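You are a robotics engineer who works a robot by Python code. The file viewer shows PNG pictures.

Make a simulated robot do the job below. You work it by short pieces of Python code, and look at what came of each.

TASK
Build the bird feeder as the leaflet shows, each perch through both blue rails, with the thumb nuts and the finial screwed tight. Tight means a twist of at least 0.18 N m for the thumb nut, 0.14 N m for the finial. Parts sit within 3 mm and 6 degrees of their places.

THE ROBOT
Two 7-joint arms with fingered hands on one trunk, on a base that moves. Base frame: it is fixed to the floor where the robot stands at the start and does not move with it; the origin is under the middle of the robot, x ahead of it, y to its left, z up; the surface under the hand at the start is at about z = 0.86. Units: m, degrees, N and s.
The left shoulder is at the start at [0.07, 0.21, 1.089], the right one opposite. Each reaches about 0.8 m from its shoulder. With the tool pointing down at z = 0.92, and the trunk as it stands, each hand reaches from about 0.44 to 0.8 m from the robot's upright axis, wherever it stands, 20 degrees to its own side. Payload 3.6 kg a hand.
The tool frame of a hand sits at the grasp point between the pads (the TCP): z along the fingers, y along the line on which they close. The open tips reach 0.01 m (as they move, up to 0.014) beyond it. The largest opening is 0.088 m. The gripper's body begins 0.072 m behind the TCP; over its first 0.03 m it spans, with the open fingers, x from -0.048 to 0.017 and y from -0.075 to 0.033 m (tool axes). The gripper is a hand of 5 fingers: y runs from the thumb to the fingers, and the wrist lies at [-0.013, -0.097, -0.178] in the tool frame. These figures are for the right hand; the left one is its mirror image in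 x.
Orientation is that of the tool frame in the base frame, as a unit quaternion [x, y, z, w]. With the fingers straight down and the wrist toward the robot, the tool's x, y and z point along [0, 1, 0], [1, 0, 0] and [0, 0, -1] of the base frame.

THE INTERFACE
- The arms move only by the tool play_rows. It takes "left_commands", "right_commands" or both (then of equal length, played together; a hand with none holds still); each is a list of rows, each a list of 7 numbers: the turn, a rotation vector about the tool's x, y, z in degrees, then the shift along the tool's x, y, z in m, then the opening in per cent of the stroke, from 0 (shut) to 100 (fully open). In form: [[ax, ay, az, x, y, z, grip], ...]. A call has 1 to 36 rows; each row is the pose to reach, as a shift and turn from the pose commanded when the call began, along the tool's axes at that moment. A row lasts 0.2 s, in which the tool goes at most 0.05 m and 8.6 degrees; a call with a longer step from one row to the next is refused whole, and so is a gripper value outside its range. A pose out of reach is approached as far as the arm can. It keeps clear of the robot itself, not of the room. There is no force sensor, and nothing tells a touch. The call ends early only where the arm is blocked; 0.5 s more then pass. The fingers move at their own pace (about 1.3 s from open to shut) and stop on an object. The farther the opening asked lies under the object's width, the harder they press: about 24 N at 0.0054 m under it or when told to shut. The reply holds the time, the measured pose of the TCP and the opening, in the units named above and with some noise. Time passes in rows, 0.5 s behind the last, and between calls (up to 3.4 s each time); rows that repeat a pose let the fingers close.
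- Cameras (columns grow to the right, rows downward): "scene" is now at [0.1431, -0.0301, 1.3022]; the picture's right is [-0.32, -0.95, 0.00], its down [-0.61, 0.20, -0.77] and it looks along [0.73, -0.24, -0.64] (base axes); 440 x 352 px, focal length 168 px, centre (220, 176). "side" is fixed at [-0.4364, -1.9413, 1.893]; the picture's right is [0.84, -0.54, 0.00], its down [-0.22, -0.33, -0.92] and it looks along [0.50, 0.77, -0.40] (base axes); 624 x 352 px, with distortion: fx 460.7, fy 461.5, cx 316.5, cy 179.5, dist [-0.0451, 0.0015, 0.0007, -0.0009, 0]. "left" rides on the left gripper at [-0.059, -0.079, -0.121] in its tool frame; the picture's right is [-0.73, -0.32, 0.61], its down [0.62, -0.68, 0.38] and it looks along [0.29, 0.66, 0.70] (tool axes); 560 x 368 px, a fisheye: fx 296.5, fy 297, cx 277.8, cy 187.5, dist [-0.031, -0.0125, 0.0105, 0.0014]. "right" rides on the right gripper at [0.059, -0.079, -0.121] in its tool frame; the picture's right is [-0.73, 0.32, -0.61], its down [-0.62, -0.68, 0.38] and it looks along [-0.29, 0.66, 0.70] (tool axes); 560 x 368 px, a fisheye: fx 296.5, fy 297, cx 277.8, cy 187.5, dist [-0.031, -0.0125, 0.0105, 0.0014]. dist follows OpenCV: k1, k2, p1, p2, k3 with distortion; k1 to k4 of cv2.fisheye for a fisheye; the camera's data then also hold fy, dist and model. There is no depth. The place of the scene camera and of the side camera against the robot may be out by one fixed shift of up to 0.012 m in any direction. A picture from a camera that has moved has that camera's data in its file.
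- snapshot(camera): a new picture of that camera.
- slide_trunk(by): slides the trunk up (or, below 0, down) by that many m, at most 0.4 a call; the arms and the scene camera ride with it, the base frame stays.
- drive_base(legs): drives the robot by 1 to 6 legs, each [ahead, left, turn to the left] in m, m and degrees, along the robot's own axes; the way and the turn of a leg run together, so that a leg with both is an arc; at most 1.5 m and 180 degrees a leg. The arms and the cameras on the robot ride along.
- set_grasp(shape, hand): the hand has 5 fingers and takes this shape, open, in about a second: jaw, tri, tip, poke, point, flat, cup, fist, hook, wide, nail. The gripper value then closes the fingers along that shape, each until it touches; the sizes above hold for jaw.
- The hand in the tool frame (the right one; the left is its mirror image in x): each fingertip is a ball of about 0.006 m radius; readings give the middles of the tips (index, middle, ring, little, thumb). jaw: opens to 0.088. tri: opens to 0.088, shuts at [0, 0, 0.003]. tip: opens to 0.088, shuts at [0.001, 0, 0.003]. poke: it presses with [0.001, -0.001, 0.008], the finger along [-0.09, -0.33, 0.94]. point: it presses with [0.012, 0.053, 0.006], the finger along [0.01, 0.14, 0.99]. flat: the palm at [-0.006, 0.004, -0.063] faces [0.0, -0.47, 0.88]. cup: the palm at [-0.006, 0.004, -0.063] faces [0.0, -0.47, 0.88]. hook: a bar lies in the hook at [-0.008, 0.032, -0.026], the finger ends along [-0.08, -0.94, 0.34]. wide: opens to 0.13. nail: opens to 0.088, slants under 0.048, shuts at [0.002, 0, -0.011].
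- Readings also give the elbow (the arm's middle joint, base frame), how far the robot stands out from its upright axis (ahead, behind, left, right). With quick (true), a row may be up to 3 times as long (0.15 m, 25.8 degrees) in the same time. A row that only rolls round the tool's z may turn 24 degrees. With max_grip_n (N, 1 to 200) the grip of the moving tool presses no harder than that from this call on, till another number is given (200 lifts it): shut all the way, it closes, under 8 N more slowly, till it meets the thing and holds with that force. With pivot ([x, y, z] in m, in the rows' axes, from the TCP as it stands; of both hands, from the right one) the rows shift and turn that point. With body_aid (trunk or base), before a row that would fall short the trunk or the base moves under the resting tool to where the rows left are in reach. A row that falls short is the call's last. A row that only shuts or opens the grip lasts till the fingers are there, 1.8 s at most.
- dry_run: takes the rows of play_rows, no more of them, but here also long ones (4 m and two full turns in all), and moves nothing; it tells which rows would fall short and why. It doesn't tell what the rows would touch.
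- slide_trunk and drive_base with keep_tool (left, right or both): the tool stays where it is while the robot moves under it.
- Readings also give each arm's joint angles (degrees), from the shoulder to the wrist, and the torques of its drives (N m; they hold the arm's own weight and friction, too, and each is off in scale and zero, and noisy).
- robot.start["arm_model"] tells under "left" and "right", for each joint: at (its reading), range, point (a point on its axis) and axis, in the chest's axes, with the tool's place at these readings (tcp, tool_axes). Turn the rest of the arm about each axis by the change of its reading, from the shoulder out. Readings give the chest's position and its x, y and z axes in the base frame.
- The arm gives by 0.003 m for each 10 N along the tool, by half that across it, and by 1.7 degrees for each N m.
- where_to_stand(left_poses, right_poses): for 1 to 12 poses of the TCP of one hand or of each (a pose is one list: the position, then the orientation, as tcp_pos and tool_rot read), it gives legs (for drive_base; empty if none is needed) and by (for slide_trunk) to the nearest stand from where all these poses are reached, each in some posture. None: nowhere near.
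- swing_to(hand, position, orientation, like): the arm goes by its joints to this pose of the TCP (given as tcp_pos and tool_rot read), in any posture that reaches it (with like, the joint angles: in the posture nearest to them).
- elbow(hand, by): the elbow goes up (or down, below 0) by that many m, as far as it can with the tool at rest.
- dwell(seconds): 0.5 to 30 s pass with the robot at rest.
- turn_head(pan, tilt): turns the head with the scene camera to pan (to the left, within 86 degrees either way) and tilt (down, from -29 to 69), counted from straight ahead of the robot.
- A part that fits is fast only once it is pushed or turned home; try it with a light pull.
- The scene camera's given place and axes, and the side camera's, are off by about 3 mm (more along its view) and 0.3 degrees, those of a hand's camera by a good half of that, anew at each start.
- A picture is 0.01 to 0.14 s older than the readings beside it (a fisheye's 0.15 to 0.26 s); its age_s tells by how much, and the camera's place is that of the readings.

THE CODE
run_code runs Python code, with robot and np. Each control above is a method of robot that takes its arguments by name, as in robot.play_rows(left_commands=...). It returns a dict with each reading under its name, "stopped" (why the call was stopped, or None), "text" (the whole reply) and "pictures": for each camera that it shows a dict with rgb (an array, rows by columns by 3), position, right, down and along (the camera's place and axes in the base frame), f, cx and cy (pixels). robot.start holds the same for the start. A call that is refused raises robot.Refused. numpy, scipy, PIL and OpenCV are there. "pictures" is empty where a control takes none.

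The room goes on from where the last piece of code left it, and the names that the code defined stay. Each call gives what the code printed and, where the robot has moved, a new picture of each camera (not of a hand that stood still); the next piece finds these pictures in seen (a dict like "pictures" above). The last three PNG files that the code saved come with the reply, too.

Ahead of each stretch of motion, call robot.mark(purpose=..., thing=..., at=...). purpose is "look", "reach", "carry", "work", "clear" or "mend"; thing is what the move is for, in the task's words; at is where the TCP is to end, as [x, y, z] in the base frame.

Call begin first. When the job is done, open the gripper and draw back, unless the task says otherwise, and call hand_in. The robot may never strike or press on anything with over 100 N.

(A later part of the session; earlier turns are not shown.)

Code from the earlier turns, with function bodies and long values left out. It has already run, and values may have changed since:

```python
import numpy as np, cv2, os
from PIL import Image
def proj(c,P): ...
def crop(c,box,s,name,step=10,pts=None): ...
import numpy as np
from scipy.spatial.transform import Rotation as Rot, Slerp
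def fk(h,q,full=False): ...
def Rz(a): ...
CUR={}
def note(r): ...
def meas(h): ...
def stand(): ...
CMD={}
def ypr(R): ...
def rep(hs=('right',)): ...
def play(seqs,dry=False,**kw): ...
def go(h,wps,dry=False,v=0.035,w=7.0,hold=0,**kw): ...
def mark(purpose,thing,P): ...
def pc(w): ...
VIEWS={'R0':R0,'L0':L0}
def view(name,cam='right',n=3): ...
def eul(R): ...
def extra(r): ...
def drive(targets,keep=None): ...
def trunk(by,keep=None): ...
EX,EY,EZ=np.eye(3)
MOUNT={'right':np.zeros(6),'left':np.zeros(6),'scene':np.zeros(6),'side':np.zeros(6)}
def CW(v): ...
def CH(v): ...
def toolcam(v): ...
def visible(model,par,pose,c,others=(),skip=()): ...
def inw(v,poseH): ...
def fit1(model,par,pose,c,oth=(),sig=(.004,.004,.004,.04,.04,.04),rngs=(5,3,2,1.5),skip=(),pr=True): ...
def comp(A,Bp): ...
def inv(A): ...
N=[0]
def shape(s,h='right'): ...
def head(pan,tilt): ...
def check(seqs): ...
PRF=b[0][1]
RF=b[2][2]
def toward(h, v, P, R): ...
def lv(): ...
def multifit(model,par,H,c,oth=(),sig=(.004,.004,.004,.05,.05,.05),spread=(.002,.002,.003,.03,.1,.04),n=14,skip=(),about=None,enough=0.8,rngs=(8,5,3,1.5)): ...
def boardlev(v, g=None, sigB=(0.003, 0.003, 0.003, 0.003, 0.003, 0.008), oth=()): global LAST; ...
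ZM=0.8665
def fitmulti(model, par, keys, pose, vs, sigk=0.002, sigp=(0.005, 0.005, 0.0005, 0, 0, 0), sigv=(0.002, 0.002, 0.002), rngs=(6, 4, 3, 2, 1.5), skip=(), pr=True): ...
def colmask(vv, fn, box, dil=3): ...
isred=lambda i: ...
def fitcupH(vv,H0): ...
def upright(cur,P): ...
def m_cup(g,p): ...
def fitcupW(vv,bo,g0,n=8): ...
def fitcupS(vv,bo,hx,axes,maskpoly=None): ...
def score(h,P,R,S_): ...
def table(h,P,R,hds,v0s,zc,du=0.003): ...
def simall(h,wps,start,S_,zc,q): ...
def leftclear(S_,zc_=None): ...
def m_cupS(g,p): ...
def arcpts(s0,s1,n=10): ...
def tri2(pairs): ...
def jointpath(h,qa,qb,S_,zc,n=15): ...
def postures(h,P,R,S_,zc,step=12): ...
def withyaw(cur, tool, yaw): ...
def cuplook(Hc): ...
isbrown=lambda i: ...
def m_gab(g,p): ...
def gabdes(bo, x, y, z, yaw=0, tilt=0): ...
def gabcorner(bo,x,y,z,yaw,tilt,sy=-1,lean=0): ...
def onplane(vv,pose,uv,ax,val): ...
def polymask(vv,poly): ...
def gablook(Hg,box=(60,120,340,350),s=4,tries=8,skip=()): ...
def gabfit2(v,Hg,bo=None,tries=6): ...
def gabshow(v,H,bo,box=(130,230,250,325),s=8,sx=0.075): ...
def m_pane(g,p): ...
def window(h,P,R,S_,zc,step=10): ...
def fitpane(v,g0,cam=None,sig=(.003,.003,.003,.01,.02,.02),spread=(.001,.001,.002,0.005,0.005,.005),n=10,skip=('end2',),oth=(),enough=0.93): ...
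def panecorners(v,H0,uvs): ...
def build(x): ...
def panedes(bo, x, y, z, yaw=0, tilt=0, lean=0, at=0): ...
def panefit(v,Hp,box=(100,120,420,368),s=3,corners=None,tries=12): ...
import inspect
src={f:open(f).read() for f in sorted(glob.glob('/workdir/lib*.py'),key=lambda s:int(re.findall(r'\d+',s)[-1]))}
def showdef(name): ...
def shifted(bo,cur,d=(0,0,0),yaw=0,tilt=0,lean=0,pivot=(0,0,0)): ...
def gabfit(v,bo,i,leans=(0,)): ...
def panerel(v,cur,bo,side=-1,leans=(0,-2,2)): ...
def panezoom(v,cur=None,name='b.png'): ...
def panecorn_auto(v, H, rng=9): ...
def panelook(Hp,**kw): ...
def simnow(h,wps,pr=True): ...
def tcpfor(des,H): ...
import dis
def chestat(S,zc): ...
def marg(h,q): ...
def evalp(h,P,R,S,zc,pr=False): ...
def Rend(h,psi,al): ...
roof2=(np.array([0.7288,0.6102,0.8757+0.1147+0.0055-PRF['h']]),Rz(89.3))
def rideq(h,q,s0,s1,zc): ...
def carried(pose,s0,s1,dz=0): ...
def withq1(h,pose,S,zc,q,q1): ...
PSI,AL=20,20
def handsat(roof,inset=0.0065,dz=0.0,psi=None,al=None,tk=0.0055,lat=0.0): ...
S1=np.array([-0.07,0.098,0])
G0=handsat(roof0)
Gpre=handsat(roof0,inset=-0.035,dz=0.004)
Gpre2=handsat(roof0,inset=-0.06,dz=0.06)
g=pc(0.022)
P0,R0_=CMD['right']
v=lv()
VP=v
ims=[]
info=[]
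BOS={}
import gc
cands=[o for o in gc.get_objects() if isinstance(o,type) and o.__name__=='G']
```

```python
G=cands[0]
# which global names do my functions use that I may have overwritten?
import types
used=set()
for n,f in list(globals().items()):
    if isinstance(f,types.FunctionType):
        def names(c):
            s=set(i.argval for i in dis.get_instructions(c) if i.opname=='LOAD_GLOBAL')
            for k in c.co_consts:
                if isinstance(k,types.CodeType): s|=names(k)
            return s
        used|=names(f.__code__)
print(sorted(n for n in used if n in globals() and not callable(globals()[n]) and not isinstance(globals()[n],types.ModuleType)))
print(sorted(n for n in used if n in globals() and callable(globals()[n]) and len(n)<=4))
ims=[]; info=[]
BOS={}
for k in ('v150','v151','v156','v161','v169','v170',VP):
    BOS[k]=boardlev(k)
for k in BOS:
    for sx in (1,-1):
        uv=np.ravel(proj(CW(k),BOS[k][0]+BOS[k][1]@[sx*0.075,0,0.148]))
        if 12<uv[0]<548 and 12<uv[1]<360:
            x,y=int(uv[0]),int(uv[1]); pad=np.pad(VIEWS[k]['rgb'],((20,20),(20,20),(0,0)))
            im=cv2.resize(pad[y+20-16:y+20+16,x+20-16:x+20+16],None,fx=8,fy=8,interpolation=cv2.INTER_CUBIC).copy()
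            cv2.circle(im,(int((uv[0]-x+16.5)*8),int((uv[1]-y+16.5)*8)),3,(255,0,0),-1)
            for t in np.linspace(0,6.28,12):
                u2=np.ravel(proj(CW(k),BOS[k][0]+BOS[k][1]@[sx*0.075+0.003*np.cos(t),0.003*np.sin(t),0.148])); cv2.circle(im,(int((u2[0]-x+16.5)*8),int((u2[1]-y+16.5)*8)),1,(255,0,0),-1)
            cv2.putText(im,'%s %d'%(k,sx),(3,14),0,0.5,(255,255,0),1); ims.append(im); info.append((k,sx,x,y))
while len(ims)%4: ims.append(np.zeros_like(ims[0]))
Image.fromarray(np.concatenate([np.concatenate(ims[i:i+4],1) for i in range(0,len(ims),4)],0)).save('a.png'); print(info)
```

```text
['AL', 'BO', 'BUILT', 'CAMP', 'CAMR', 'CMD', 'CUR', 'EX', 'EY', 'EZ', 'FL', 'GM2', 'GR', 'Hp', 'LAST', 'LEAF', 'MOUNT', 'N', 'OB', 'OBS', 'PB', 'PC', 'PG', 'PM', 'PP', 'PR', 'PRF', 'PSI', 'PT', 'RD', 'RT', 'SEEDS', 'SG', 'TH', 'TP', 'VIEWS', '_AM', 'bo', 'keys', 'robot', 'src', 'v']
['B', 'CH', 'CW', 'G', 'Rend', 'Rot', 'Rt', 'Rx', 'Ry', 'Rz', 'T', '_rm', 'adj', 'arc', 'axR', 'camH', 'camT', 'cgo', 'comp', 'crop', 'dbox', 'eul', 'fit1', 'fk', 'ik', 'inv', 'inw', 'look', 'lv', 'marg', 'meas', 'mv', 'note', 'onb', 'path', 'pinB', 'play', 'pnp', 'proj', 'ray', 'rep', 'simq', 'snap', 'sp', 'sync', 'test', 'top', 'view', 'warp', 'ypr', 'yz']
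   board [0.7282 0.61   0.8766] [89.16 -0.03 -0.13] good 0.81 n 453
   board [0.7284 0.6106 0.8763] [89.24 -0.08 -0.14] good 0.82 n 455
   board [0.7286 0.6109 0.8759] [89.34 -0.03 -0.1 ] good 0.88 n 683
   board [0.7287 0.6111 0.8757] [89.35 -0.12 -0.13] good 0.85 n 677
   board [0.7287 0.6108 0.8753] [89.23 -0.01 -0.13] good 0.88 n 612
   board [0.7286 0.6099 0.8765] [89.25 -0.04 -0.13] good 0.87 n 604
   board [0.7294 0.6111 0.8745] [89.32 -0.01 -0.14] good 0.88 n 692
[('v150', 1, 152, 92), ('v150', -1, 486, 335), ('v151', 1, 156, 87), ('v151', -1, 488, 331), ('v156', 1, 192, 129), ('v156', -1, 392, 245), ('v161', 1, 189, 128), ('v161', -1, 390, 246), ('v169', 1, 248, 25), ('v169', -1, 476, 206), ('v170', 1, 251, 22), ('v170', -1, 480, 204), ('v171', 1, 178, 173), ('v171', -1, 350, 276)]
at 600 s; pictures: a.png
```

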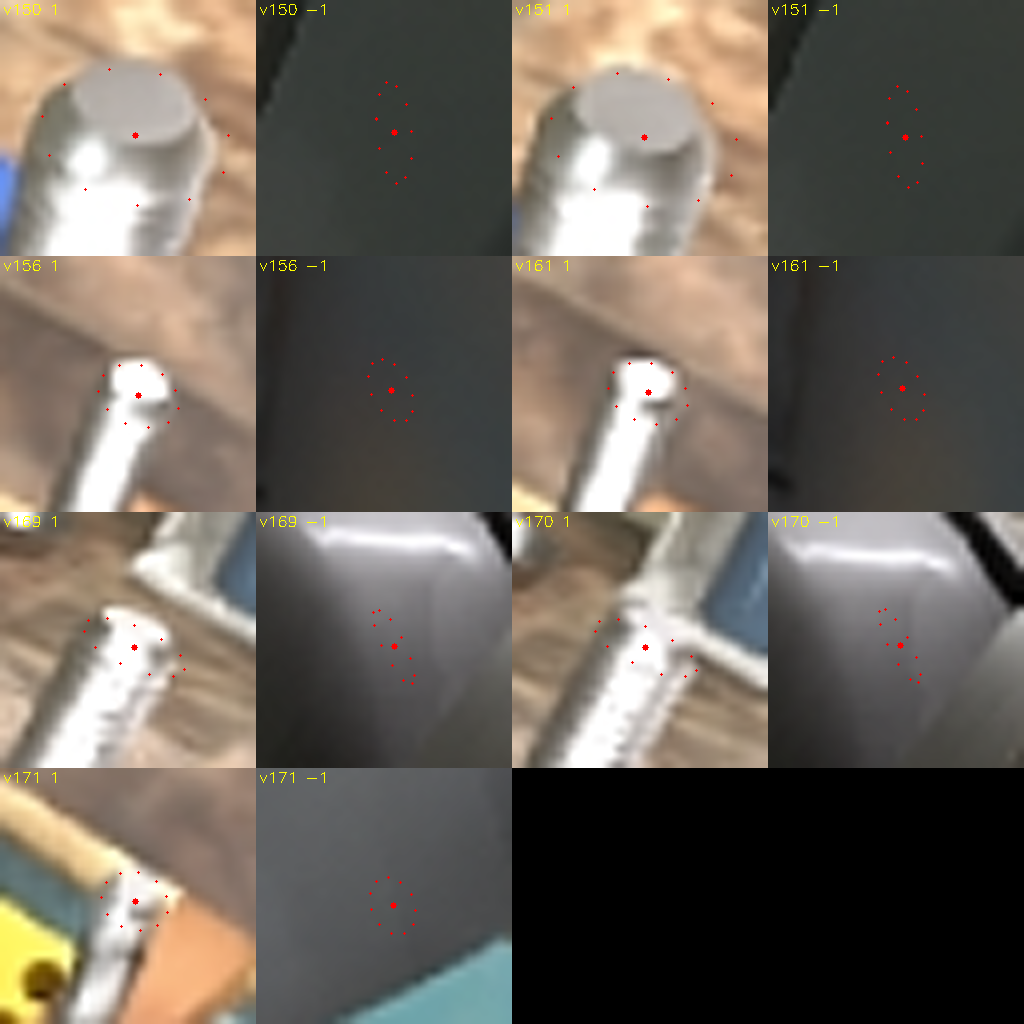

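```python
mark('reach','roof',G0['right'][0])
r=drive([(S1[0],S1[1],S1[2])])
r=head(0,55)
print(stand(),meas('right')[0],meas('left')[0])
```

```text
left P [0.4627 0.2659 1.1846] ypr [-15.66  15.16   0.18] err mm [0. 0. 0.] open 0.0878 
   q [91.9, 61.9, -93.9, 125.1, 44.5, -56.6, 63.1] tq [12.08, -1.34, 7.84, -0.72, -0.41, 0.48, 0.07] elbow [0.176 0.563 1.342] clear {}
right P [ 0.5489 -0.2974  1.0637] ypr [-59.19   2.63  10.38] err mm [0. 0. 0.] open 0.0236 
   q [87.3, 53.4, -105.7, 83.9, 46.8, -67.6, 108.2] tq [12.92, -0.52, 5.25, -0.62, -0.43, 0.13, 0.06] elbow [ 0.2   -0.345  1.322] clear {}
   stand [-0.073  0.1   -0.3  ] chest z 1.3396 t 603.1
[-0.07338743  0.10005027 -0.3       ] [ 0.54932329 -0.29649454  1.0624    ] [0.46385709 0.266546   1.1842    ]
at 605 s; pictures: scene, right, left, side
```

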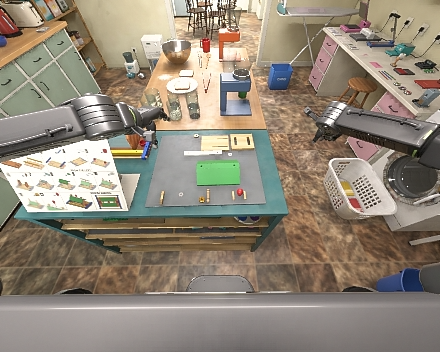

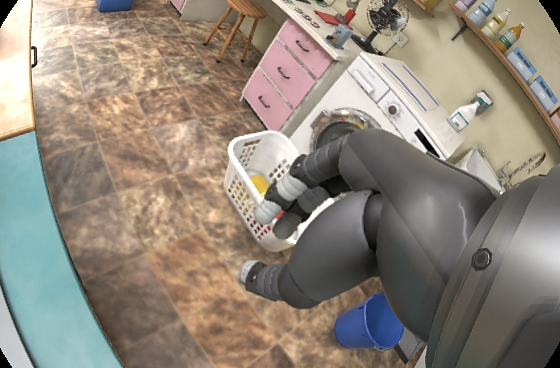

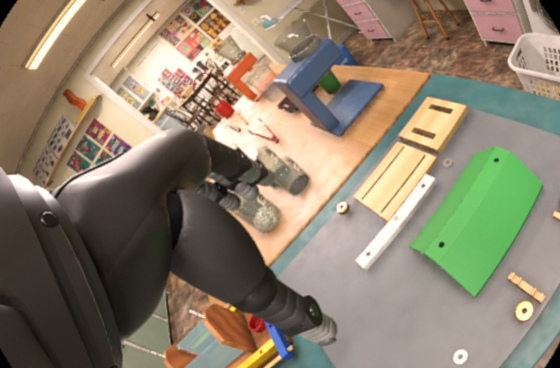

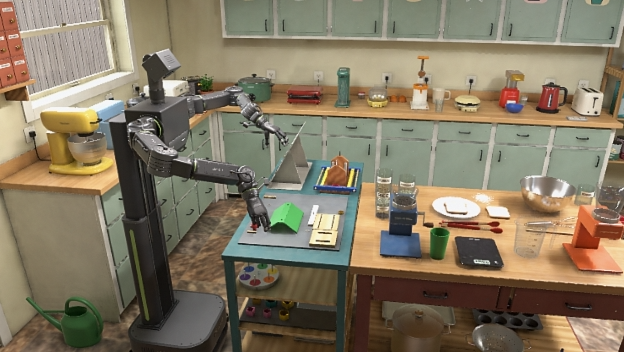

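```python
def path2(steps,v=0.035,w=7.0,ease=True):
    # steps: list of (dict hand->(P,R), grip or dict, [vmax]); both hands keep in time
    hs=list(steps[0][0]); st={h:CMD[h] for h in hs}; out={h:[] for h in hs}
    for i,sp_ in enumerate(steps):
        tg=sp_[0]; vv=sp_[2] if len(sp_)>2 else v; m=0
        for h in hs:
            m=max(m,np.linalg.norm(tg[h][0]-st[h][0])/vv,np.degrees(Rot.from_matrix(tg[h][1]@st[h][1].T).magnitude())/w)
        n=max(1,int(np.ceil(m-1e-6))); wt=np.ones(n)
        if ease and n>=3:
            if i==0: wt=np.r_[0.45,wt]
            if i==len(steps)-1: wt=np.r_[wt,0.45]
        for h in hs:
            rv=Rot.from_matrix(tg[h][1]@st[h][1].T).as_rotvec(); g_=sp_[1][h] if isinstance(sp_[1],dict) else sp_[1]
            for t in np.cumsum(wt)/wt.sum(): out[h].append((st[h][0]+(tg[h][0]-st[h][0])*t,Rot.from_rotvec(rv*t).as_matrix()@st[h][1],g_))
            st[h]=tg[h]
    return out
def go2(steps,v=0.035,w=7.0,hold=0,chk=True,**kw):
    s=path2(steps,v,w); s={h:x+[x[-1]]*hold for h,x in s.items()}
    if chk: assert check(s)
    return play(s,**kw)
N[0]+=1; VL0=lv(); view(VL0,'left',4)
r=shape('tip','left'); r=shape('tip','right')
print(CUR['right_fingertips'],CUR['left_fingertips'])
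for h in ('right','left'):
    print(h,CMD[h][0]-meas(h)[0]); simnow(h,[(Gx[h][0],Gx[h][1],0) for Gx in (Gpre2,Gpre)])
```

```text
[[0.0009, 0.045, 0.0028], [-0.0081, -0.0031, -0.0375], [-0.0212, -0.0061, -0.0455], [-0.0297, -0.0064, -0.0523], [-0.0003, -0.0493, 0.0017]] [[-0.0004, 0.0486, 0.0016], [0.0082, -0.0031, -0.0407], [0.0212, -0.0057, -0.0471], [0.0295, -0.0067, -0.0524], [-0.0008, -0.0497, 0.0015]]
right [-0.00042126 -0.00103563  0.0013    ]
     [ 0.538 -0.059  0.98 ] [-89. -70.  20.] [ 62.  41. -83.  69. 101. -45. 120.] [15, 0.166, 'table', 0.0]
     [ 0.538 -0.034  0.924] [-89. -70.  20.] [ 57.  33. -83.  59. 101. -41. 115.] [39, 0.11, 'table', 0.0]
left [-0.00110864 -0.00070775  0.0004    ]
     [0.532 0.256 0.98 ] [ 91. -70. -20.] [ 59.  43. -80.  74.  94. -44. 128.] [23, 0.051, 'leaf', 0.0]
     [0.532 0.231 0.924] [ 91. -70. -20.] [ 55.  36. -81.  65.  94. -39. 123.] [40, 0.057, 'leaf', 0.0]
at 606 s; pictures: scene, right, side
```

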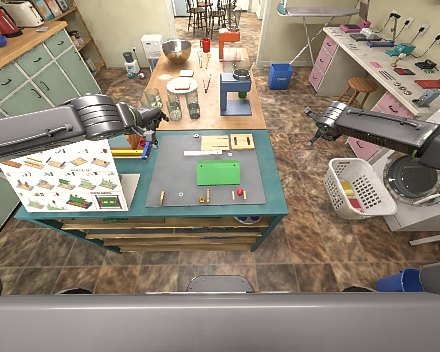

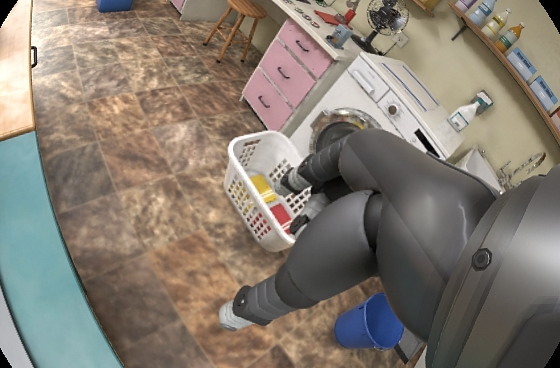

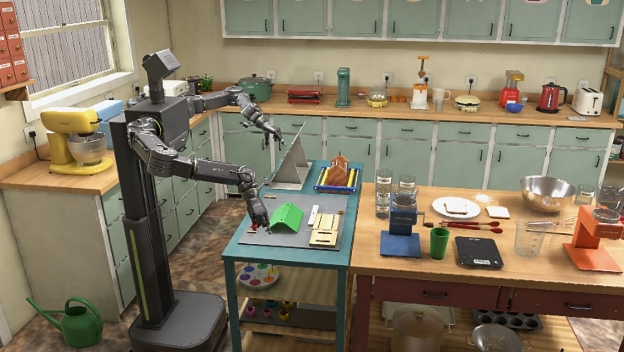

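```python
g=pc(0.028)
mark('reach','roof',G0['right'][0])
r=go2([(Gpre2,g,0.035),(Gpre,g,0.02)],w=8,hold=3)
print(CUR['right_fingertips'],CUR['left_fingertips'])
```

```text
right P [ 0.5376 -0.0324  0.9233] ypr [-88.27 -70.    20.34] err mm [-0.2  2.  -0.5] open 0.0278 
   q [56.7, 34.4, -83.2, 62.6, 99.1, -39.9, 117.7] tq [14.51, 2.38, 4.93, 1.32, 0.21, 0.33, 0.13] elbow [ 0.222 -0.263  1.196] clear {'table': 0.111}
left P [0.5319 0.2296 0.9251] ypr [ 90.92 -69.93 -20.03] err mm [-0.3 -1.8  1.3] open 0.028 
   q [54.3, 37.7, -80.7, 68.5, 92.0, -38.7, 126.2] tq [16.19, 2.62, 6.2, 1.46, 0.09, 0.42, 0.1] elbow [0.216 0.474 1.195] clear {'leaf': 0.064, 'table': 0.112}
   stand [-0.073  0.1   -0.3  ] chest z 1.3396 t 612.8
[[0.0, 0.0194, 0.0024], [-0.0069, -0.0031, -0.0399], [-0.0212, -0.0061, -0.0455], [-0.0315, -0.0068, -0.0519], [0.0004, -0.0208, 0.0021]] [[-0.0004, 0.0201, 0.0036], [0.0072, -0.0024, -0.04], [0.0211, -0.0056, -0.0459], [0.0312, -0.0076, -0.0517], [-0.0004, -0.0204, 0.0023]]
at 613 s; pictures: scene, right, left, side
```

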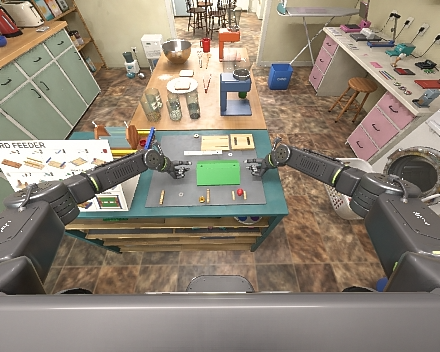

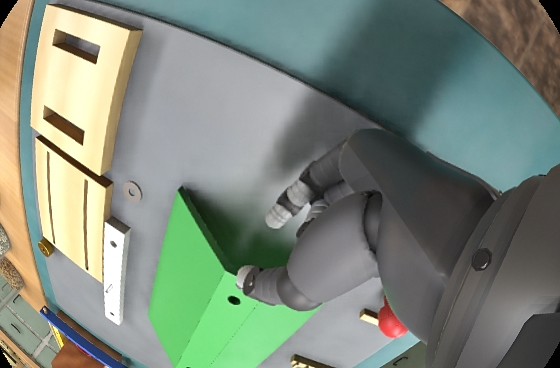

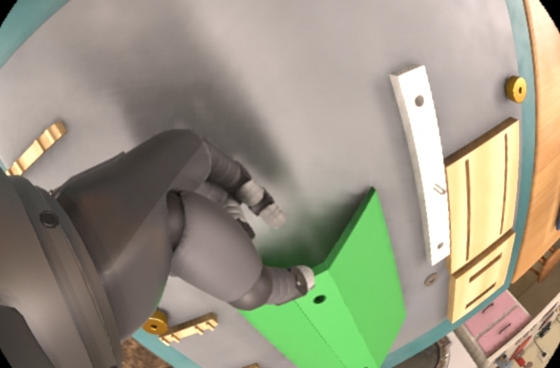

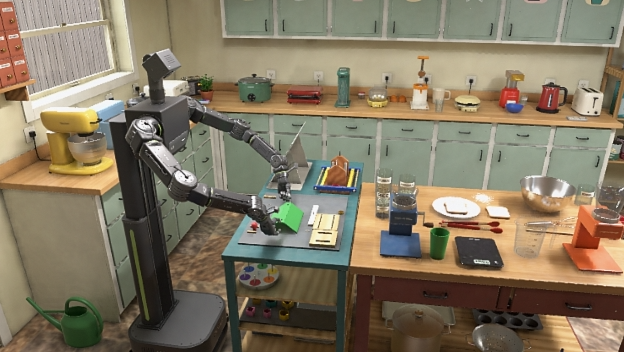

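```python
N[0]+=1; vr=lv(); view(vr,'right',4); N[0]+=1; vl=lv(); view(vl,'left',4)
def gam(im,g=0.7): return (255*(im/255.)**g).astype(np.uint8)
Image.fromarray(gam(crop(VIEWS[vr],(140,175,330,368),5,None,10))).save('a.png')
Image.fromarray(gam(crop(VIEWS[vl],(230,175,420,368),5,None,10))).save('b.png')
print(MOUNT); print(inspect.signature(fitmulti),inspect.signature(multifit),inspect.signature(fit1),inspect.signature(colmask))
showdef('CH'); showdef('CW'); showdef('toolcam'); showdef('inw'); showdef('solve'); showdef('polymask'); showdef('colmask')
```

```text
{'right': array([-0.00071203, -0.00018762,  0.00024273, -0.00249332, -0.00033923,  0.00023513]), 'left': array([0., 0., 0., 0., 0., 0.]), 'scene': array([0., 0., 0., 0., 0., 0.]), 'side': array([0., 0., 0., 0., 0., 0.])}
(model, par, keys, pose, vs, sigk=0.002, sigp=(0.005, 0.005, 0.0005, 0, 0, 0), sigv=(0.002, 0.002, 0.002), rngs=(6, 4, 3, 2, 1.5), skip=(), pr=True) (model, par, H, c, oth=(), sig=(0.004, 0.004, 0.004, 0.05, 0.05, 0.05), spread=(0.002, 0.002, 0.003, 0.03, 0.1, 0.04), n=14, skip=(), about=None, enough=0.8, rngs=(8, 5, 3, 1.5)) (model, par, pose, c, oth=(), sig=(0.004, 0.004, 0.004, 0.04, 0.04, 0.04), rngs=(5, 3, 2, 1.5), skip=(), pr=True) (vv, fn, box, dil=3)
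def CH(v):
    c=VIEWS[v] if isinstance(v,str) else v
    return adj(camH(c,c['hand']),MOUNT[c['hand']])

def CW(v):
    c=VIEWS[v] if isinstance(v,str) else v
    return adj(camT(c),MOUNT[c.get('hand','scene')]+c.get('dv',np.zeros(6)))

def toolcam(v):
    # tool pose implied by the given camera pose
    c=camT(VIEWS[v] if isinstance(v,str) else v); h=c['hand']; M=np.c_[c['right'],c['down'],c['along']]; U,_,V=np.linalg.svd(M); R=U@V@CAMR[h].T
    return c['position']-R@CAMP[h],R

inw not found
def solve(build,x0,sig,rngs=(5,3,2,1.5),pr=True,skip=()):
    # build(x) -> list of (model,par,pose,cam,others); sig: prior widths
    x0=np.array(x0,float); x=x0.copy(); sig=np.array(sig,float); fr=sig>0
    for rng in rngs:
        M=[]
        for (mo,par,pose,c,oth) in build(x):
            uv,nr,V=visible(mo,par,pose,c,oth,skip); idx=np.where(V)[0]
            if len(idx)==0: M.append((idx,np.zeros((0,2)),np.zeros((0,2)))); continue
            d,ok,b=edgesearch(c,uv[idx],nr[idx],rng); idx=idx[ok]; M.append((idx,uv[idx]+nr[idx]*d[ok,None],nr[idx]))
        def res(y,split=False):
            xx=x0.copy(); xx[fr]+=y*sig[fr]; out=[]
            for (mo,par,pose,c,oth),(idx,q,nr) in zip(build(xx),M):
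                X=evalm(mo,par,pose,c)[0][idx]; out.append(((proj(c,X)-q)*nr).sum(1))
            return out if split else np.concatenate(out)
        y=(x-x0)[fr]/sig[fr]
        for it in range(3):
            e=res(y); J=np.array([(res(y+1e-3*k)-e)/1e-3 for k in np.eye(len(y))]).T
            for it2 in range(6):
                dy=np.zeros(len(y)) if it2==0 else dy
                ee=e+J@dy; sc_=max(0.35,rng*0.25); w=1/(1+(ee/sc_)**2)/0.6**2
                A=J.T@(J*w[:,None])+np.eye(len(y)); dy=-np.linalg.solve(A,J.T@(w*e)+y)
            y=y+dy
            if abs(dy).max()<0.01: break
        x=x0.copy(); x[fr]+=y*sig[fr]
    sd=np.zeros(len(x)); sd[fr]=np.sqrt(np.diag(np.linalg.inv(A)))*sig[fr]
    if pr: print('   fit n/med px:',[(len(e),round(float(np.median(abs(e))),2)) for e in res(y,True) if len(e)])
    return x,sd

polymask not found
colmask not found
at 613 s; pictures: a.png, b.png
```

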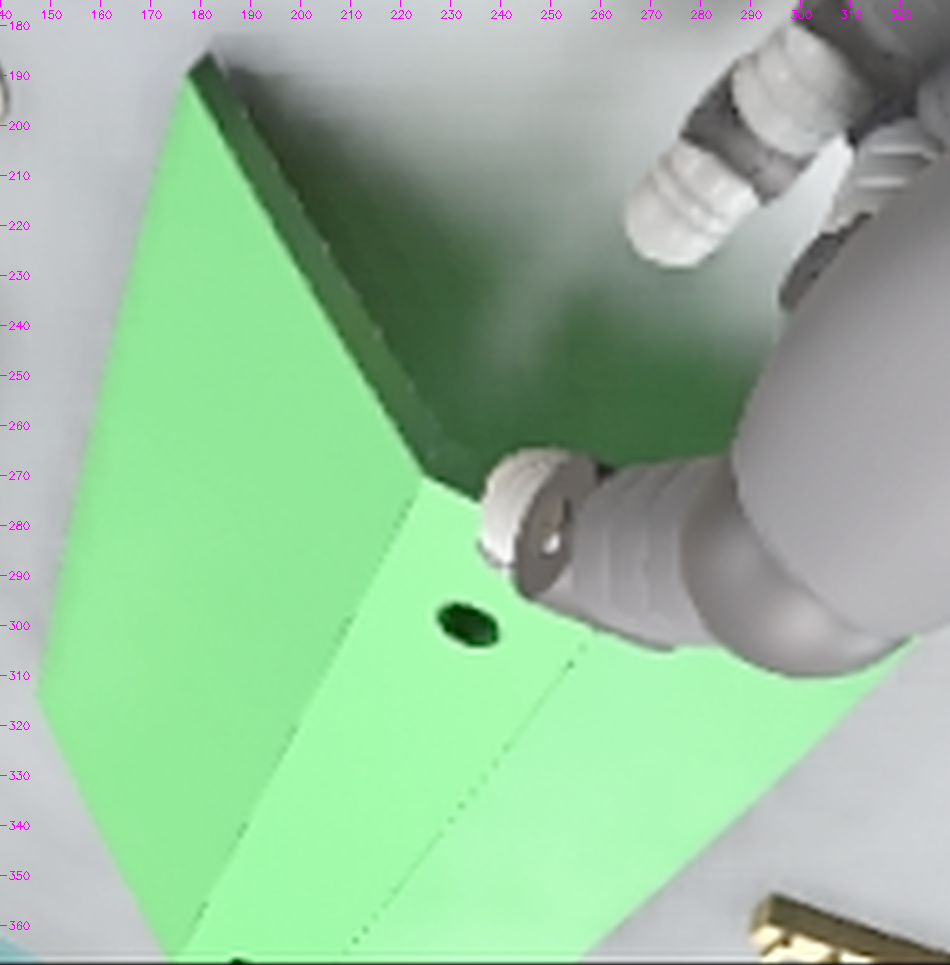

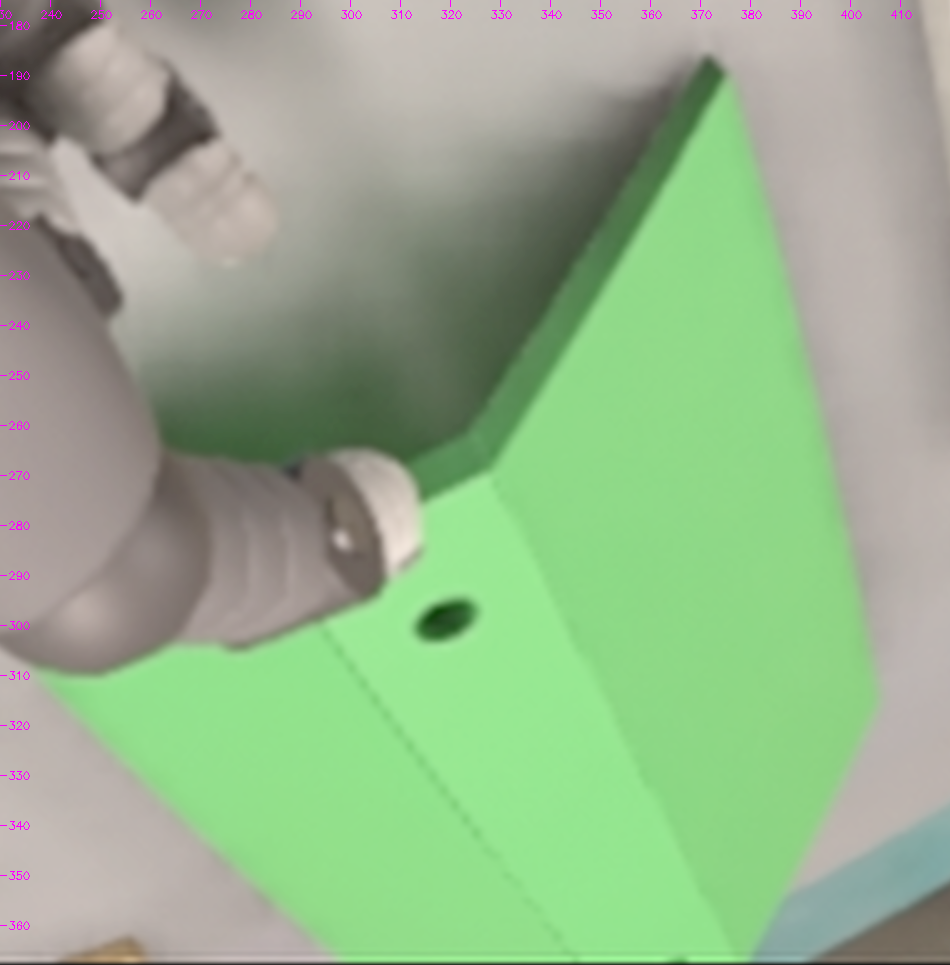

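```python
def m_roof2(g,p):
    a,f,w,h,e,tf,fu,wu=[p[k] for k in ('a','f','w','h','e','tf','fu','wu')]
    sl=np.array([0,w-f,e-h]); sl/=np.linalg.norm(sl); nn=np.array([0,-sl[2],sl[1]])
    for sy in(-1,1):
        S=np.array([1,sy,1]); n1=nn*S
        g.cur='eave'; g.line((-a,sy*w,e),(a,sy*w,e),24,[n1,sy*EY])
        g.cur='eaveb'; g.line((-a,sy*wu,0),(a,sy*wu,0),12,[sy*EY-0.3*EZ])
        g.cur='ridge'; g.line((-a,sy*f,h),(a,sy*f,h),14,[EZ])
        for sx in(-1,1):
            g.cur='end'; g.line((sx*a,sy*f,h),(sx*a,sy*w,e),14,[n1,sx*EX])
            g.cur='under'; g.line((sx*a,sy*fu,h-tf),(sx*a,sy*wu,0),12,[sx*EX])
            g.cur='tip'; g.line((sx*a,sy*w,e),(sx*a,sy*wu,0),2,[sx*EX])
    for sx in(-1,1):
        g.cur='end'; g.line((sx*a,-f,h),(sx*a,f,h),8,[EZ])
        g.cur='under'; g.line((sx*a,-fu,h-tf),(sx*a,fu,h-tf),8,[sx*EX])
        g.cur='hole'; g.circle((sx*p['hx'],0,h),p['hr'],n=16)
    g.occ.append((np.array([-a,-f,h-tf]),np.array([a,f,h-0.001])))
PR2=dict(a=0.0979,f=0.0135,w=0.072,h=0.056,e=0.009,tf=0.007,fu=0.0135,wu=0.072,hx=0.075,hr=0.0042)
HMR=[(232,272),(240,262),(258,261),(284,262),(292,235),(262,232),(261,210),(300,160),(345,122),(560,120),(560,368),(420,368),(420,340),(385,300),(372,283),(345,292),(322,308),(300,314),(282,308),(270,309),(243,298),(232,288)]
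polymask(vr,HMR); polymask(vl,[(551-x,y) if x<500 else (0,y) for x,y in HMR])
rp=(np.array([RF[0][0],RF[0][1],ZM]),Rz(91.2))
for k in (vr,vl,VL0):
    H_,gd=multifit(m_roof2,PR2,rp,CW(k),sig=(.003,.003,.003,.01,.01,.02),spread=(.001,.001,.001,.003,.003,.005),n=4,enough=0.9,rngs=(5,3,2,1.5))
    print(k,H_[0].round(4),eul(H_[1]).round(2),gd)
out=fitmulti(m_roof2,PR2,['a','f','w','h','e','tf','fu','wu','hx','hr'],rp,[vr,vl,VL0,'v105','v107','v126','v129'],sigk=0.002,sigp=(.003,.003,.001,0,0,.02),sigv=(.0015,.0015,.0015),rngs=(4,3,2,1.5,1.5))
print(type(out),len(out)); print(out[0],out[1])
```

```text
v173 [0.5361 0.0987 0.8683] [90.96 -0.09 -0.07] 0.9672131147540983
v174 [0.5339 0.0965 0.8666] [90.99  0.07  0.21] 0.975609756097561
v172 [0.539  0.099  0.8679] [91.25  0.05 -0.18] 0.9259259259259259
   fit n/med px: [(121, 0.13), (123, 0.17), (216, 0.17), (88, 0.14), (133, 0.2), (94, 0.12), (152, 0.18)]
{'a': (np.float64(97.8), np.float64(0.2)), 'f': (np.float64(13.5), np.float64(0.1)), 'w': (np.float64(71.9), np.float64(0.2)), 'h': (np.float64(54.7), np.float64(0.3)), 'e': (np.float64(7.9), np.float64(0.3)), 'tf': (np.float64(7.4), np.float64(0.3)), 'fu': (np.float64(13.4), np.float64(0.5)), 'wu': (np.float64(71.6), np.float64(0.3)), 'hx': (np.float64(75.1), np.float64(0.2)), 'hr': (np.float64(4.2), np.float64(0.1))} [0.535  0.0982 0.8681] [91.  0.  0.] shifts [ 1.1  0.   1.6 -1.  -1.2  0.   3.6  1.   1.6 -0.6 -0.3 -0.6 -0.7  0.5  2.  -1.5 -1.9 -1.1 -0.9  1.7  0.1]
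<class 'tuple'> 3
{'a': np.float64(0.09779849921439185), 'f': np.float64(0.013455013388891244), 'w': np.float64(0.07187118002797523), 'h': np.float64(0.05466954625092639), 'e': np.float64(0.007932986396759698), 'tf': np.float64(0.007441299473401607), 'fu': np.float64(0.013449312405821812), 'wu': np.float64(0.07161697861358429), 'hx': np.float64(0.0750639949443658), 'hr': np.float64(0.0041596377906976114)} (array([0.53496753, 0.09821745, 0.86812248]), array([[-0.01775897, -0.9998423 ,  0.        ],
       [ 0.9998423 , -0.01775897,  0.        ],
       [ 0.        ,  0.        ,  1.        ]]))
at 613 s; pictures: none, as the robot has not moved
```

```python
PR2={k:float(x) for k,x in out[0].items()}
ims=[]
for k,h in ((vr,'right'),(vl,'left')):
    tips=np.array(VIEWS[k]['tips']); box=(225,195,335,305); s=5
    im=gam(crop(VIEWS[k],box,s,None,10),0.9).copy()
    for i in (0,4):
        c=CH(k); uv=np.ravel(proj(c,tips[i])); rr=0.0065*296.5/np.linalg.norm(tips[i]-c['position'])
        cv2.circle(im,(int((uv[0]+.5-box[0])*s*8),int((uv[1]+.5-box[1])*s*8)),int(rr*s*8),(255,0,0),1,cv2.LINE_AA,3); print(h,i,tips[i],uv.round(1))
    ims.append(im)
Image.fromarray(np.concatenate(ims,1)).save('a.png')
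showdef('adj'); showdef('camH'); showdef('crop')
```

```text
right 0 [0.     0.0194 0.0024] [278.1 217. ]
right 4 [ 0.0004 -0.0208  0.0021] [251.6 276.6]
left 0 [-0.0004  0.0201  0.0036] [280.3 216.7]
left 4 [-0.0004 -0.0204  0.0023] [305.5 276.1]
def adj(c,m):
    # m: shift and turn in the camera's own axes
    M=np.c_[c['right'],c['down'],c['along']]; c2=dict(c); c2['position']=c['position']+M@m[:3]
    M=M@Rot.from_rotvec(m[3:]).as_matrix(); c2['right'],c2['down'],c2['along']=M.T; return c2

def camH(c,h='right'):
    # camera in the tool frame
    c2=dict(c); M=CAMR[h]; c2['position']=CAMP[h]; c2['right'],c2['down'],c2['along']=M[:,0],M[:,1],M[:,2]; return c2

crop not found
at 613 s; pictures: a.png
```

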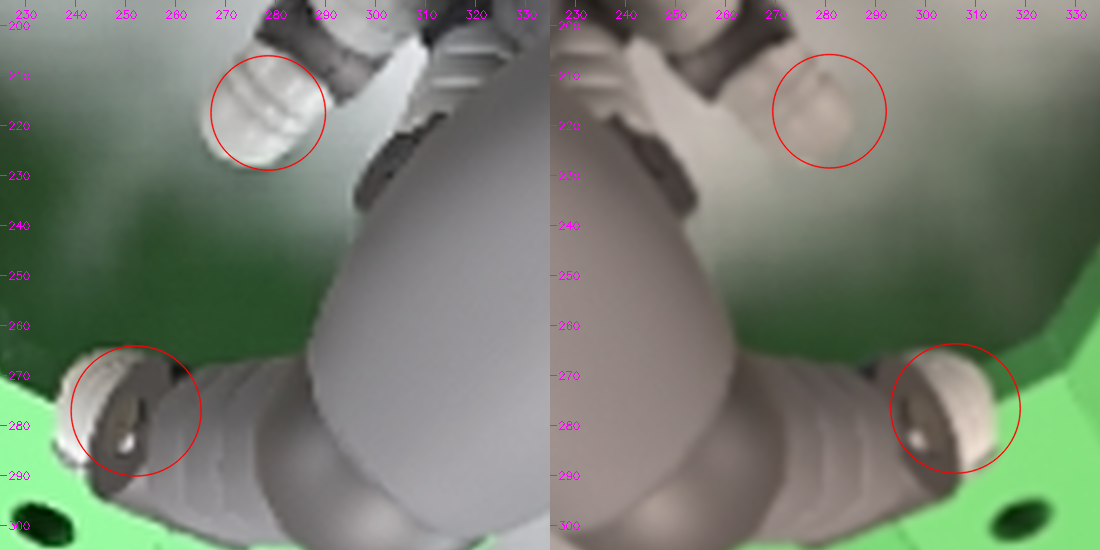

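```python
MOUNT['left']=np.array([0.003,0,0,0,0,0])
VR={'right':vr,'left':vl}; ROOF={}
rp=(np.array([0.535,0.098,0.8675]),Rz(91))
for h,k in VR.items():
    H_,gd=multifit(m_roof2,PR2,rp,CW(k),sig=(.003,.003,.003,.005,.005,.01),spread=(.001,.001,.001,.003,.003,.005),n=4,enough=0.95,rngs=(5,3,2,1.5))
    ROOF[h]=H_; tc=toolcam(k); print(h,H_[0].round(4),eul(H_[1]).round(2),round(gd,2),'tcp in roof',(comp(inv(H_),tc)[0]*1000).round(1),'cmd in roof',(comp(inv(H_),CMD[h])[0]*1000).round(1))
PRF=dict(PRF,h=PR2['h'],a=PR2['a'])
def handsat(roof,inset=0.0065,dz=0.0,psi=None,al=None,tk=0.0076,lat=0.0):
    out={}; psi=PSI if psi is None else psi; al=AL if al is None else al
    for h,sx in (('right',-1),('left',1)):
        out[h]=(roof[0]+roof[1]@[sx*(PR2['a']-inset),lat,PR2['h']-tk/2+dz],roof[1]@Rz(-90)@Rend(h,psi,al))
    return out
# where would the tips lie when closed on the sheet (centres 16 mm apart)?
Gx=handsat((np.zeros(3),np.eye(3)))
for h in Gx:
    for nm,y in (('index',0.0085),('thumb',-0.0085),('index open',0.02),('thumb open',-0.02)):
        p=Gx[h][0]+Gx[h][1]@[0,y,0.003]; print(h,nm,'in from end %.1f lat %.1f z over top %.1f'%((PR2['a']-abs(p[0]))*1000,p[1]*1000,(p[2]-PR2['h'])*1000))
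```

```text
right [0.5361 0.0983 0.8697] [90.91 -0.01 -0.03] 0.99 tcp in roof [-131.7    0.1   54.1] cmd in roof [-132.7    0.4   54.1]
left [0.5366 0.0956 0.8687] [91.01  0.    0.22] 0.99 tcp in roof [132.8   1.2  55.8] cmd in roof [135.8   2.2  55.1]
right index in from end 6.2 lat -1.0 z over top -12.8
right thumb in from end 12.1 lat -1.0 z over top 3.2
right index open in from end 2.3 lat -1.0 z over top -23.6
right thumb open in from end 16.0 lat -1.0 z over top 14.0
left index in from end 6.2 lat -1.0 z over top -12.8
left thumb in from end 12.1 lat -1.0 z over top 3.2
left index open in from end 2.3 lat -1.0 z over top -23.6
left thumb open in from end 16.0 lat -1.0 z over top 14.0
at 613 s; pictures: none, as the robot has not moved
```

```python
S=stand(); zc=CUR['chest position'][2]; cp,cR=chestat(S,zc)
for q in postures('left',*CMD['left'],S,zc,6):
    if q[2]<-75:
        p,r_,pts,axs=fk('left',q,True); print(q.round(0),(cR@pts[3]+cp).round(3),round(marg('left',q)))
```

```text
[ 53.  35. -77.  65.  92. -41. 124.] [0.213 0.463 1.185] 40
[ 55.  36. -82.  65.  95. -39. 123.] [0.217 0.465 1.192] 42
[ 57.  36. -86.  65.  98. -37. 123.] [0.221 0.465 1.199] 44
[ 60.  36. -90.  65. 101. -35. 122.] [0.225 0.465 1.206] 46
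[ 62.  36. -94.  65. 105. -34. 122.] [0.229 0.465 1.213] 47
[ 64.  36. -98.  65. 108. -32. 121.] [0.233 0.465 1.219] 49
[  66.   35. -102.   65.  112.  -30.  120.] [0.236 0.463 1.226] 45
[  68.   35. -106.   65.  116.  -29.  118.] [0.24  0.462 1.232] 41
[  69.   35. -109.   65.  119.  -27.  117.] [0.244 0.46  1.238] 38
[  71.   34. -113.   65.  123.  -26.  115.] [0.247 0.458 1.243] 34
[  73.   33. -116.   65.  128.  -25.  113.] [0.25  0.456 1.248] 31
[  74.   33. -119.   65.  132.  -24.  111.] [0.253 0.454 1.253] 28
[  76.   32. -122.   65.  136.  -23.  108.] [0.256 0.451 1.258] 25
[  77.   31. -124.   65.  141.  -22.  106.] [0.259 0.449 1.262] 23
[  78.   31. -127.   65.  145.  -21.  103.] [0.261 0.446 1.266] 19
[  79.   30. -129.   65.  149.  -20.  100.] [0.264 0.443 1.269] 15
[  80.   29. -131.   65.  154.  -20.   97.] [0.266 0.44  1.273] 10
[  81.   29. -134.   65.  159.  -19.   94.] [0.268 0.438 1.276] 5
at 613 s; pictures: none, as the robot has not moved
```

```python
TG={h:toward(h,VR[h],*handsat(ROOF[h],inset=0.006,lat=0.004)[h]) for h in VR}
for h in TG: print(h,TG[h][0].round(4),ypr(TG[h][1]).round(1))
mark('reach','roof',TG['left'][0])
r=note(robot.elbow(hand='left',by=0.06)); extra(r); rep(('left',))
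g=pc(0.024)
r=go2([(TG,g,0.008)],hold=3)
```

```text
right [0.5333 0.0055 0.9206] [-89.7 -69.9  19.5]
left [0.5301 0.1903 0.9188] [ 92.3 -70.  -18.7]
left P [0.5318 0.2297 0.9251] ypr [ 90.92 -69.93 -20.03] err mm [-0.5 -1.7  1.3] open 0.028 
   q [72.9, 35.9, -114.7, 69.0, 121.7, -23.7, 117.9] tq [16.56, 0.62, 6.36, -0.68, 0.06, 0.26, 0.04] elbow [0.25  0.467 1.25 ] clear {'leaf': 0.064, 'table': 0.112}
   stand [-0.073  0.1   -0.3  ] chest z 1.338 t 614.1
right P [0.5324 0.0058 0.9208] ypr [-89.05 -70.06  20.11] err mm [-0.9  0.4  0.2] open 0.0225 
   q [57.4, 31.5, -85.6, 65.2, 93.3, -37.4, 126.8] tq [14.05, 1.98, 4.82, 1.71, 0.17, 0.29, 0.06] elbow [ 0.23  -0.252  1.188] clear {'table': 0.108}
left P [0.531  0.1887 0.9182] ypr [ 92.45 -70.07 -18.26] err mm [ 0.9 -1.6 -0.6] open 0.0228 
   q [73.8, 30.6, -117.6, 68.3, 119.0, -21.2, 125.0] tq [17.26, 0.71, 6.19, -0.79, 0.13, 0.37, 0.04] elbow [0.265 0.44  1.25 ] clear {'leaf': 0.094, 'table': 0.107}
   stand [-0.073  0.1   -0.3  ] chest z 1.338 t 616.4
at 616 s; pictures: scene, right, left, side
```

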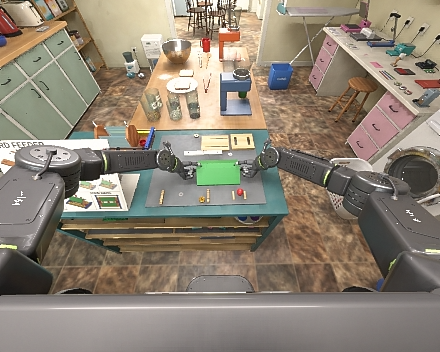

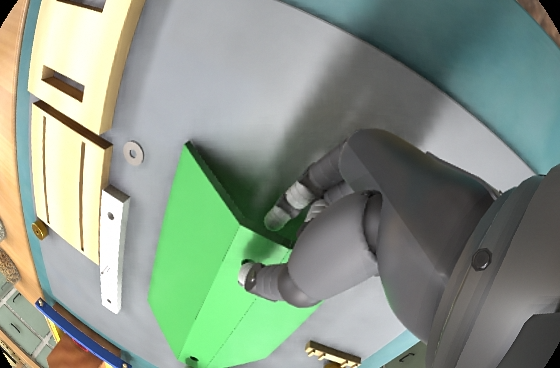

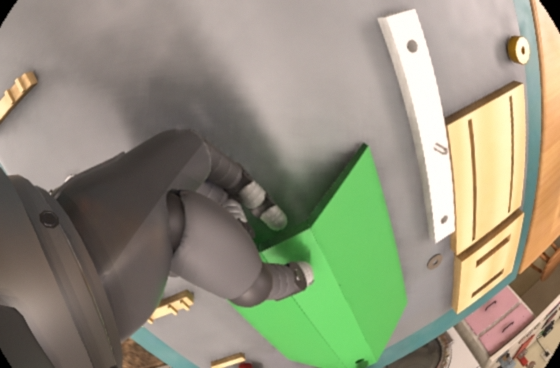

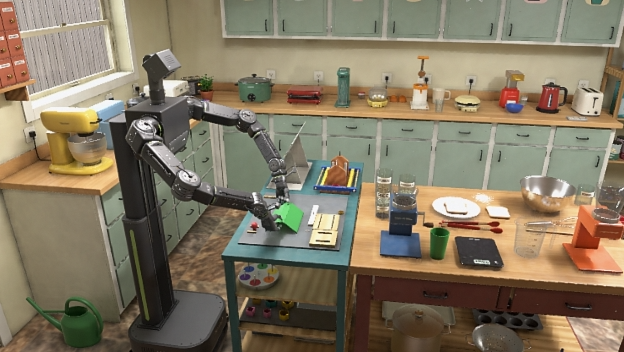

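```python
HMR=[(232,268),(240,256),(258,256),(284,258),(288,240),(262,234),(259,210),(300,160),(345,122),(560,120),(560,368),(420,368),(420,340),(385,300),(372,283),(345,292),(322,306),(300,312),(282,306),(270,305),(243,295),(232,286)]
def rooflook(HR=None,poly=None,show=True,n=4):
    VR={}; out={}; ims=[]; poly=poly or HMR
    for h in ('right','left'):
        N[0]+=1; k=lv(); view(k,h,4); VR[h]=k
        polymask(k,poly if h=='right' else [(550.5-x,y) if x<500 else (0,y) for x,y in poly])
        H0=HR[h] if HR else comp(inv(toolcam(k)),ROOF[h])
        H_,gd=multifit(m_roof2,PR2,H0,CH(k),sig=(.003,.003,.003,.03,.03,.03),spread=(.001,.001,.001,.01,.01,.01),about=np.zeros(3),n=n,enough=0.93,rngs=(5,3,2,1.5))
        out[h]=H_; tp=[(inv(H_)[0]+inv(H_)[1]@np.array(VIEWS[k]['tips'][i])) for i in (0,4)]
        print(h,k,'good %.2f'%gd,'tips in/lat/z:',[[round((PR2['a']-abs(p[0]))*1000,1),round(p[1]*1000,1),round((p[2]-PR2['h'])*1000,1)] for p in tp],'world',inw(k,H_)[0].round(4),eul(inw(k,H_)[1]).round(1))
        box=(120,110,380,368) if h=='right' else (170,110,430,368); s=2
        im=gam(crop(VIEWS[k],box,s,None,500),0.8).copy(); uv,nr,V=visible(m_roof2,PR2,H_,CH(k))
        for q_ in uv[V]: cv2.circle(im,(int((q_[0]+.5-box[0])*s*8),int((q_[1]+.5-box[1])*s*8)),8,(255,0,0),-1,cv2.LINE_AA,3)
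        ims.append(im)
    Image.fromarray(np.concatenate(ims,1)).save('a.png'); return VR,out
VR,HR=rooflook()
```

```text
right v175 good 0.99 tips in/lat/z: [[np.float64(3.1), np.float64(2.9), np.float64(-22.0)], [np.float64(14.7), np.float64(2.7), np.float64(12.8)]] world [0.5358 0.0992 0.8687] [90.9  0.  -0. ]
left v176 good 0.99 tips in/lat/z: [[np.float64(1.3), np.float64(1.1), np.float64(-22.8)], [np.float64(13.5), np.float64(1.6), np.float64(12.3)]] world [0.5358 0.0978 0.8685] [90.9  0.   0.3]
at 616 s; pictures: a.png
```

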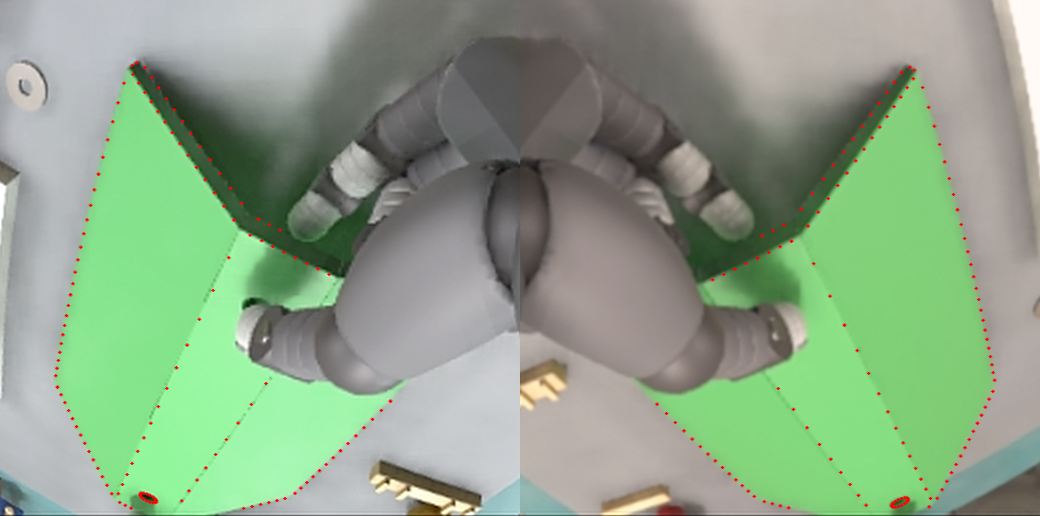

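```python
TG={'right':(CMD['right'][0]+[0,0,0.0004],CMD['right'][1]),'left':(CMD['left'][0]+[-0.001,-0.0015,0.001],CMD['left'][1])}
s=path2([(TG,g,0.001)]); s={h:x+[(x[-1][0],x[-1][1],0)]*4 for h,x in s.items()}
r=play(s,max_grip_n=12)
print(CUR['right_fingertips'][0],CUR['right_fingertips'][4],CUR['left_fingertips'][0],CUR['left_fingertips'][4])
def moved(d=(0,0,0),R=None,pv=None,base=None):
    base=base or CMD; R=np.eye(3) if R is None else R; pv=(base['right'][0]+base['left'][0])/2 if pv is None else pv
    return {h:(pv+np.array(d,float)+R@(base[h][0]-pv),R@base[h][1]) for h in ('right','left')}
mark('carry','roof',handsat(roof2)['right'][0])
r=go2([(moved((0,0,0.03)),0,0.008)],hold=3)
VR,HR=rooflook(HR)
```

```text
right P [0.5326 0.0075 0.9213] ypr [-89.05 -70.06  20.11] err mm [-0.7  2.   0.3] open 0.0025 
   q [57.4, 31.5, -85.6, 65.3, 93.3, -37.5, 126.9] tq [14.61, 2.1, 4.73, 1.08, 0.05, 0.37, 0.12] elbow [ 0.23  -0.252  1.188] clear {'table': 0.108}
left P [0.5287 0.187  0.919 ] ypr [ 92.61 -70.06 -18.42] err mm [-0.5 -1.8 -0.8] open 0.0045 
   q [74.1, 30.4, -118.2, 68.9, 118.7, -20.7, 125.9] tq [16.63, 2.58, 4.39, -1.74, -0.05, 0.21, 0.11] elbow [0.264 0.441 1.249] clear {'leaf': 0.097, 'table': 0.107}
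   stand [-0.073  0.1   -0.3  ] chest z 1.338 t 620.0
[0.0006, 0.0069, 0.0037] [0.0005, -0.0076, 0.0013] [-0.0031, 0.0064, 0.003] [-0.0014, -0.0107, 0.0022]
right P [0.5347 0.0074 0.9503] ypr [-89.09 -70.24  19.99] err mm [ 1.5  1.9 -0.7] open 0.0019 
   q [61.2, 34.1, -87.8, 70.4, 92.9, -38.4, 131.4] tq [14.39, 3.55, 4.97, 0.37, -0.14, 0.31, 0.11] elbow [ 0.232 -0.26   1.211] clear {}
left P [0.5298 0.1863 0.9498] ypr [ 92.53 -70.07 -18.34] err mm [ 0.7 -2.5 -0. ] open 0.0041 
   q [80.5, 31.7, -122.8, 74.4, 119.0, -20.0, 130.0] tq [17.63, 2.62, 5.42, -2.19, -0.03, 0.36, 0.12] elbow [0.269 0.446 1.279] clear {'leaf': 0.104}
   stand [-0.073  0.1   -0.3  ] chest z 1.3399 t 622.3
right v177 good 0.99 tips in/lat/z: [[np.float64(5.9), np.float64(3.2), np.float64(-10.4)], [np.float64(10.2), np.float64(4.1), np.float64(3.7)]] world [0.5429 0.1007 0.8976] [91.  -0.4 -5.6]
left v178 good 0.57 tips in/lat/z: [[np.float64(6.8), np.float64(1.5), np.float64(-8.0)], [np.float64(11.0), np.float64(2.5), np.float64(6.6)]] world [0.54   0.0946 0.8983] [90.9  0.9 -4.3]
at 622 s; pictures: scene, right, left, side, a.png
```

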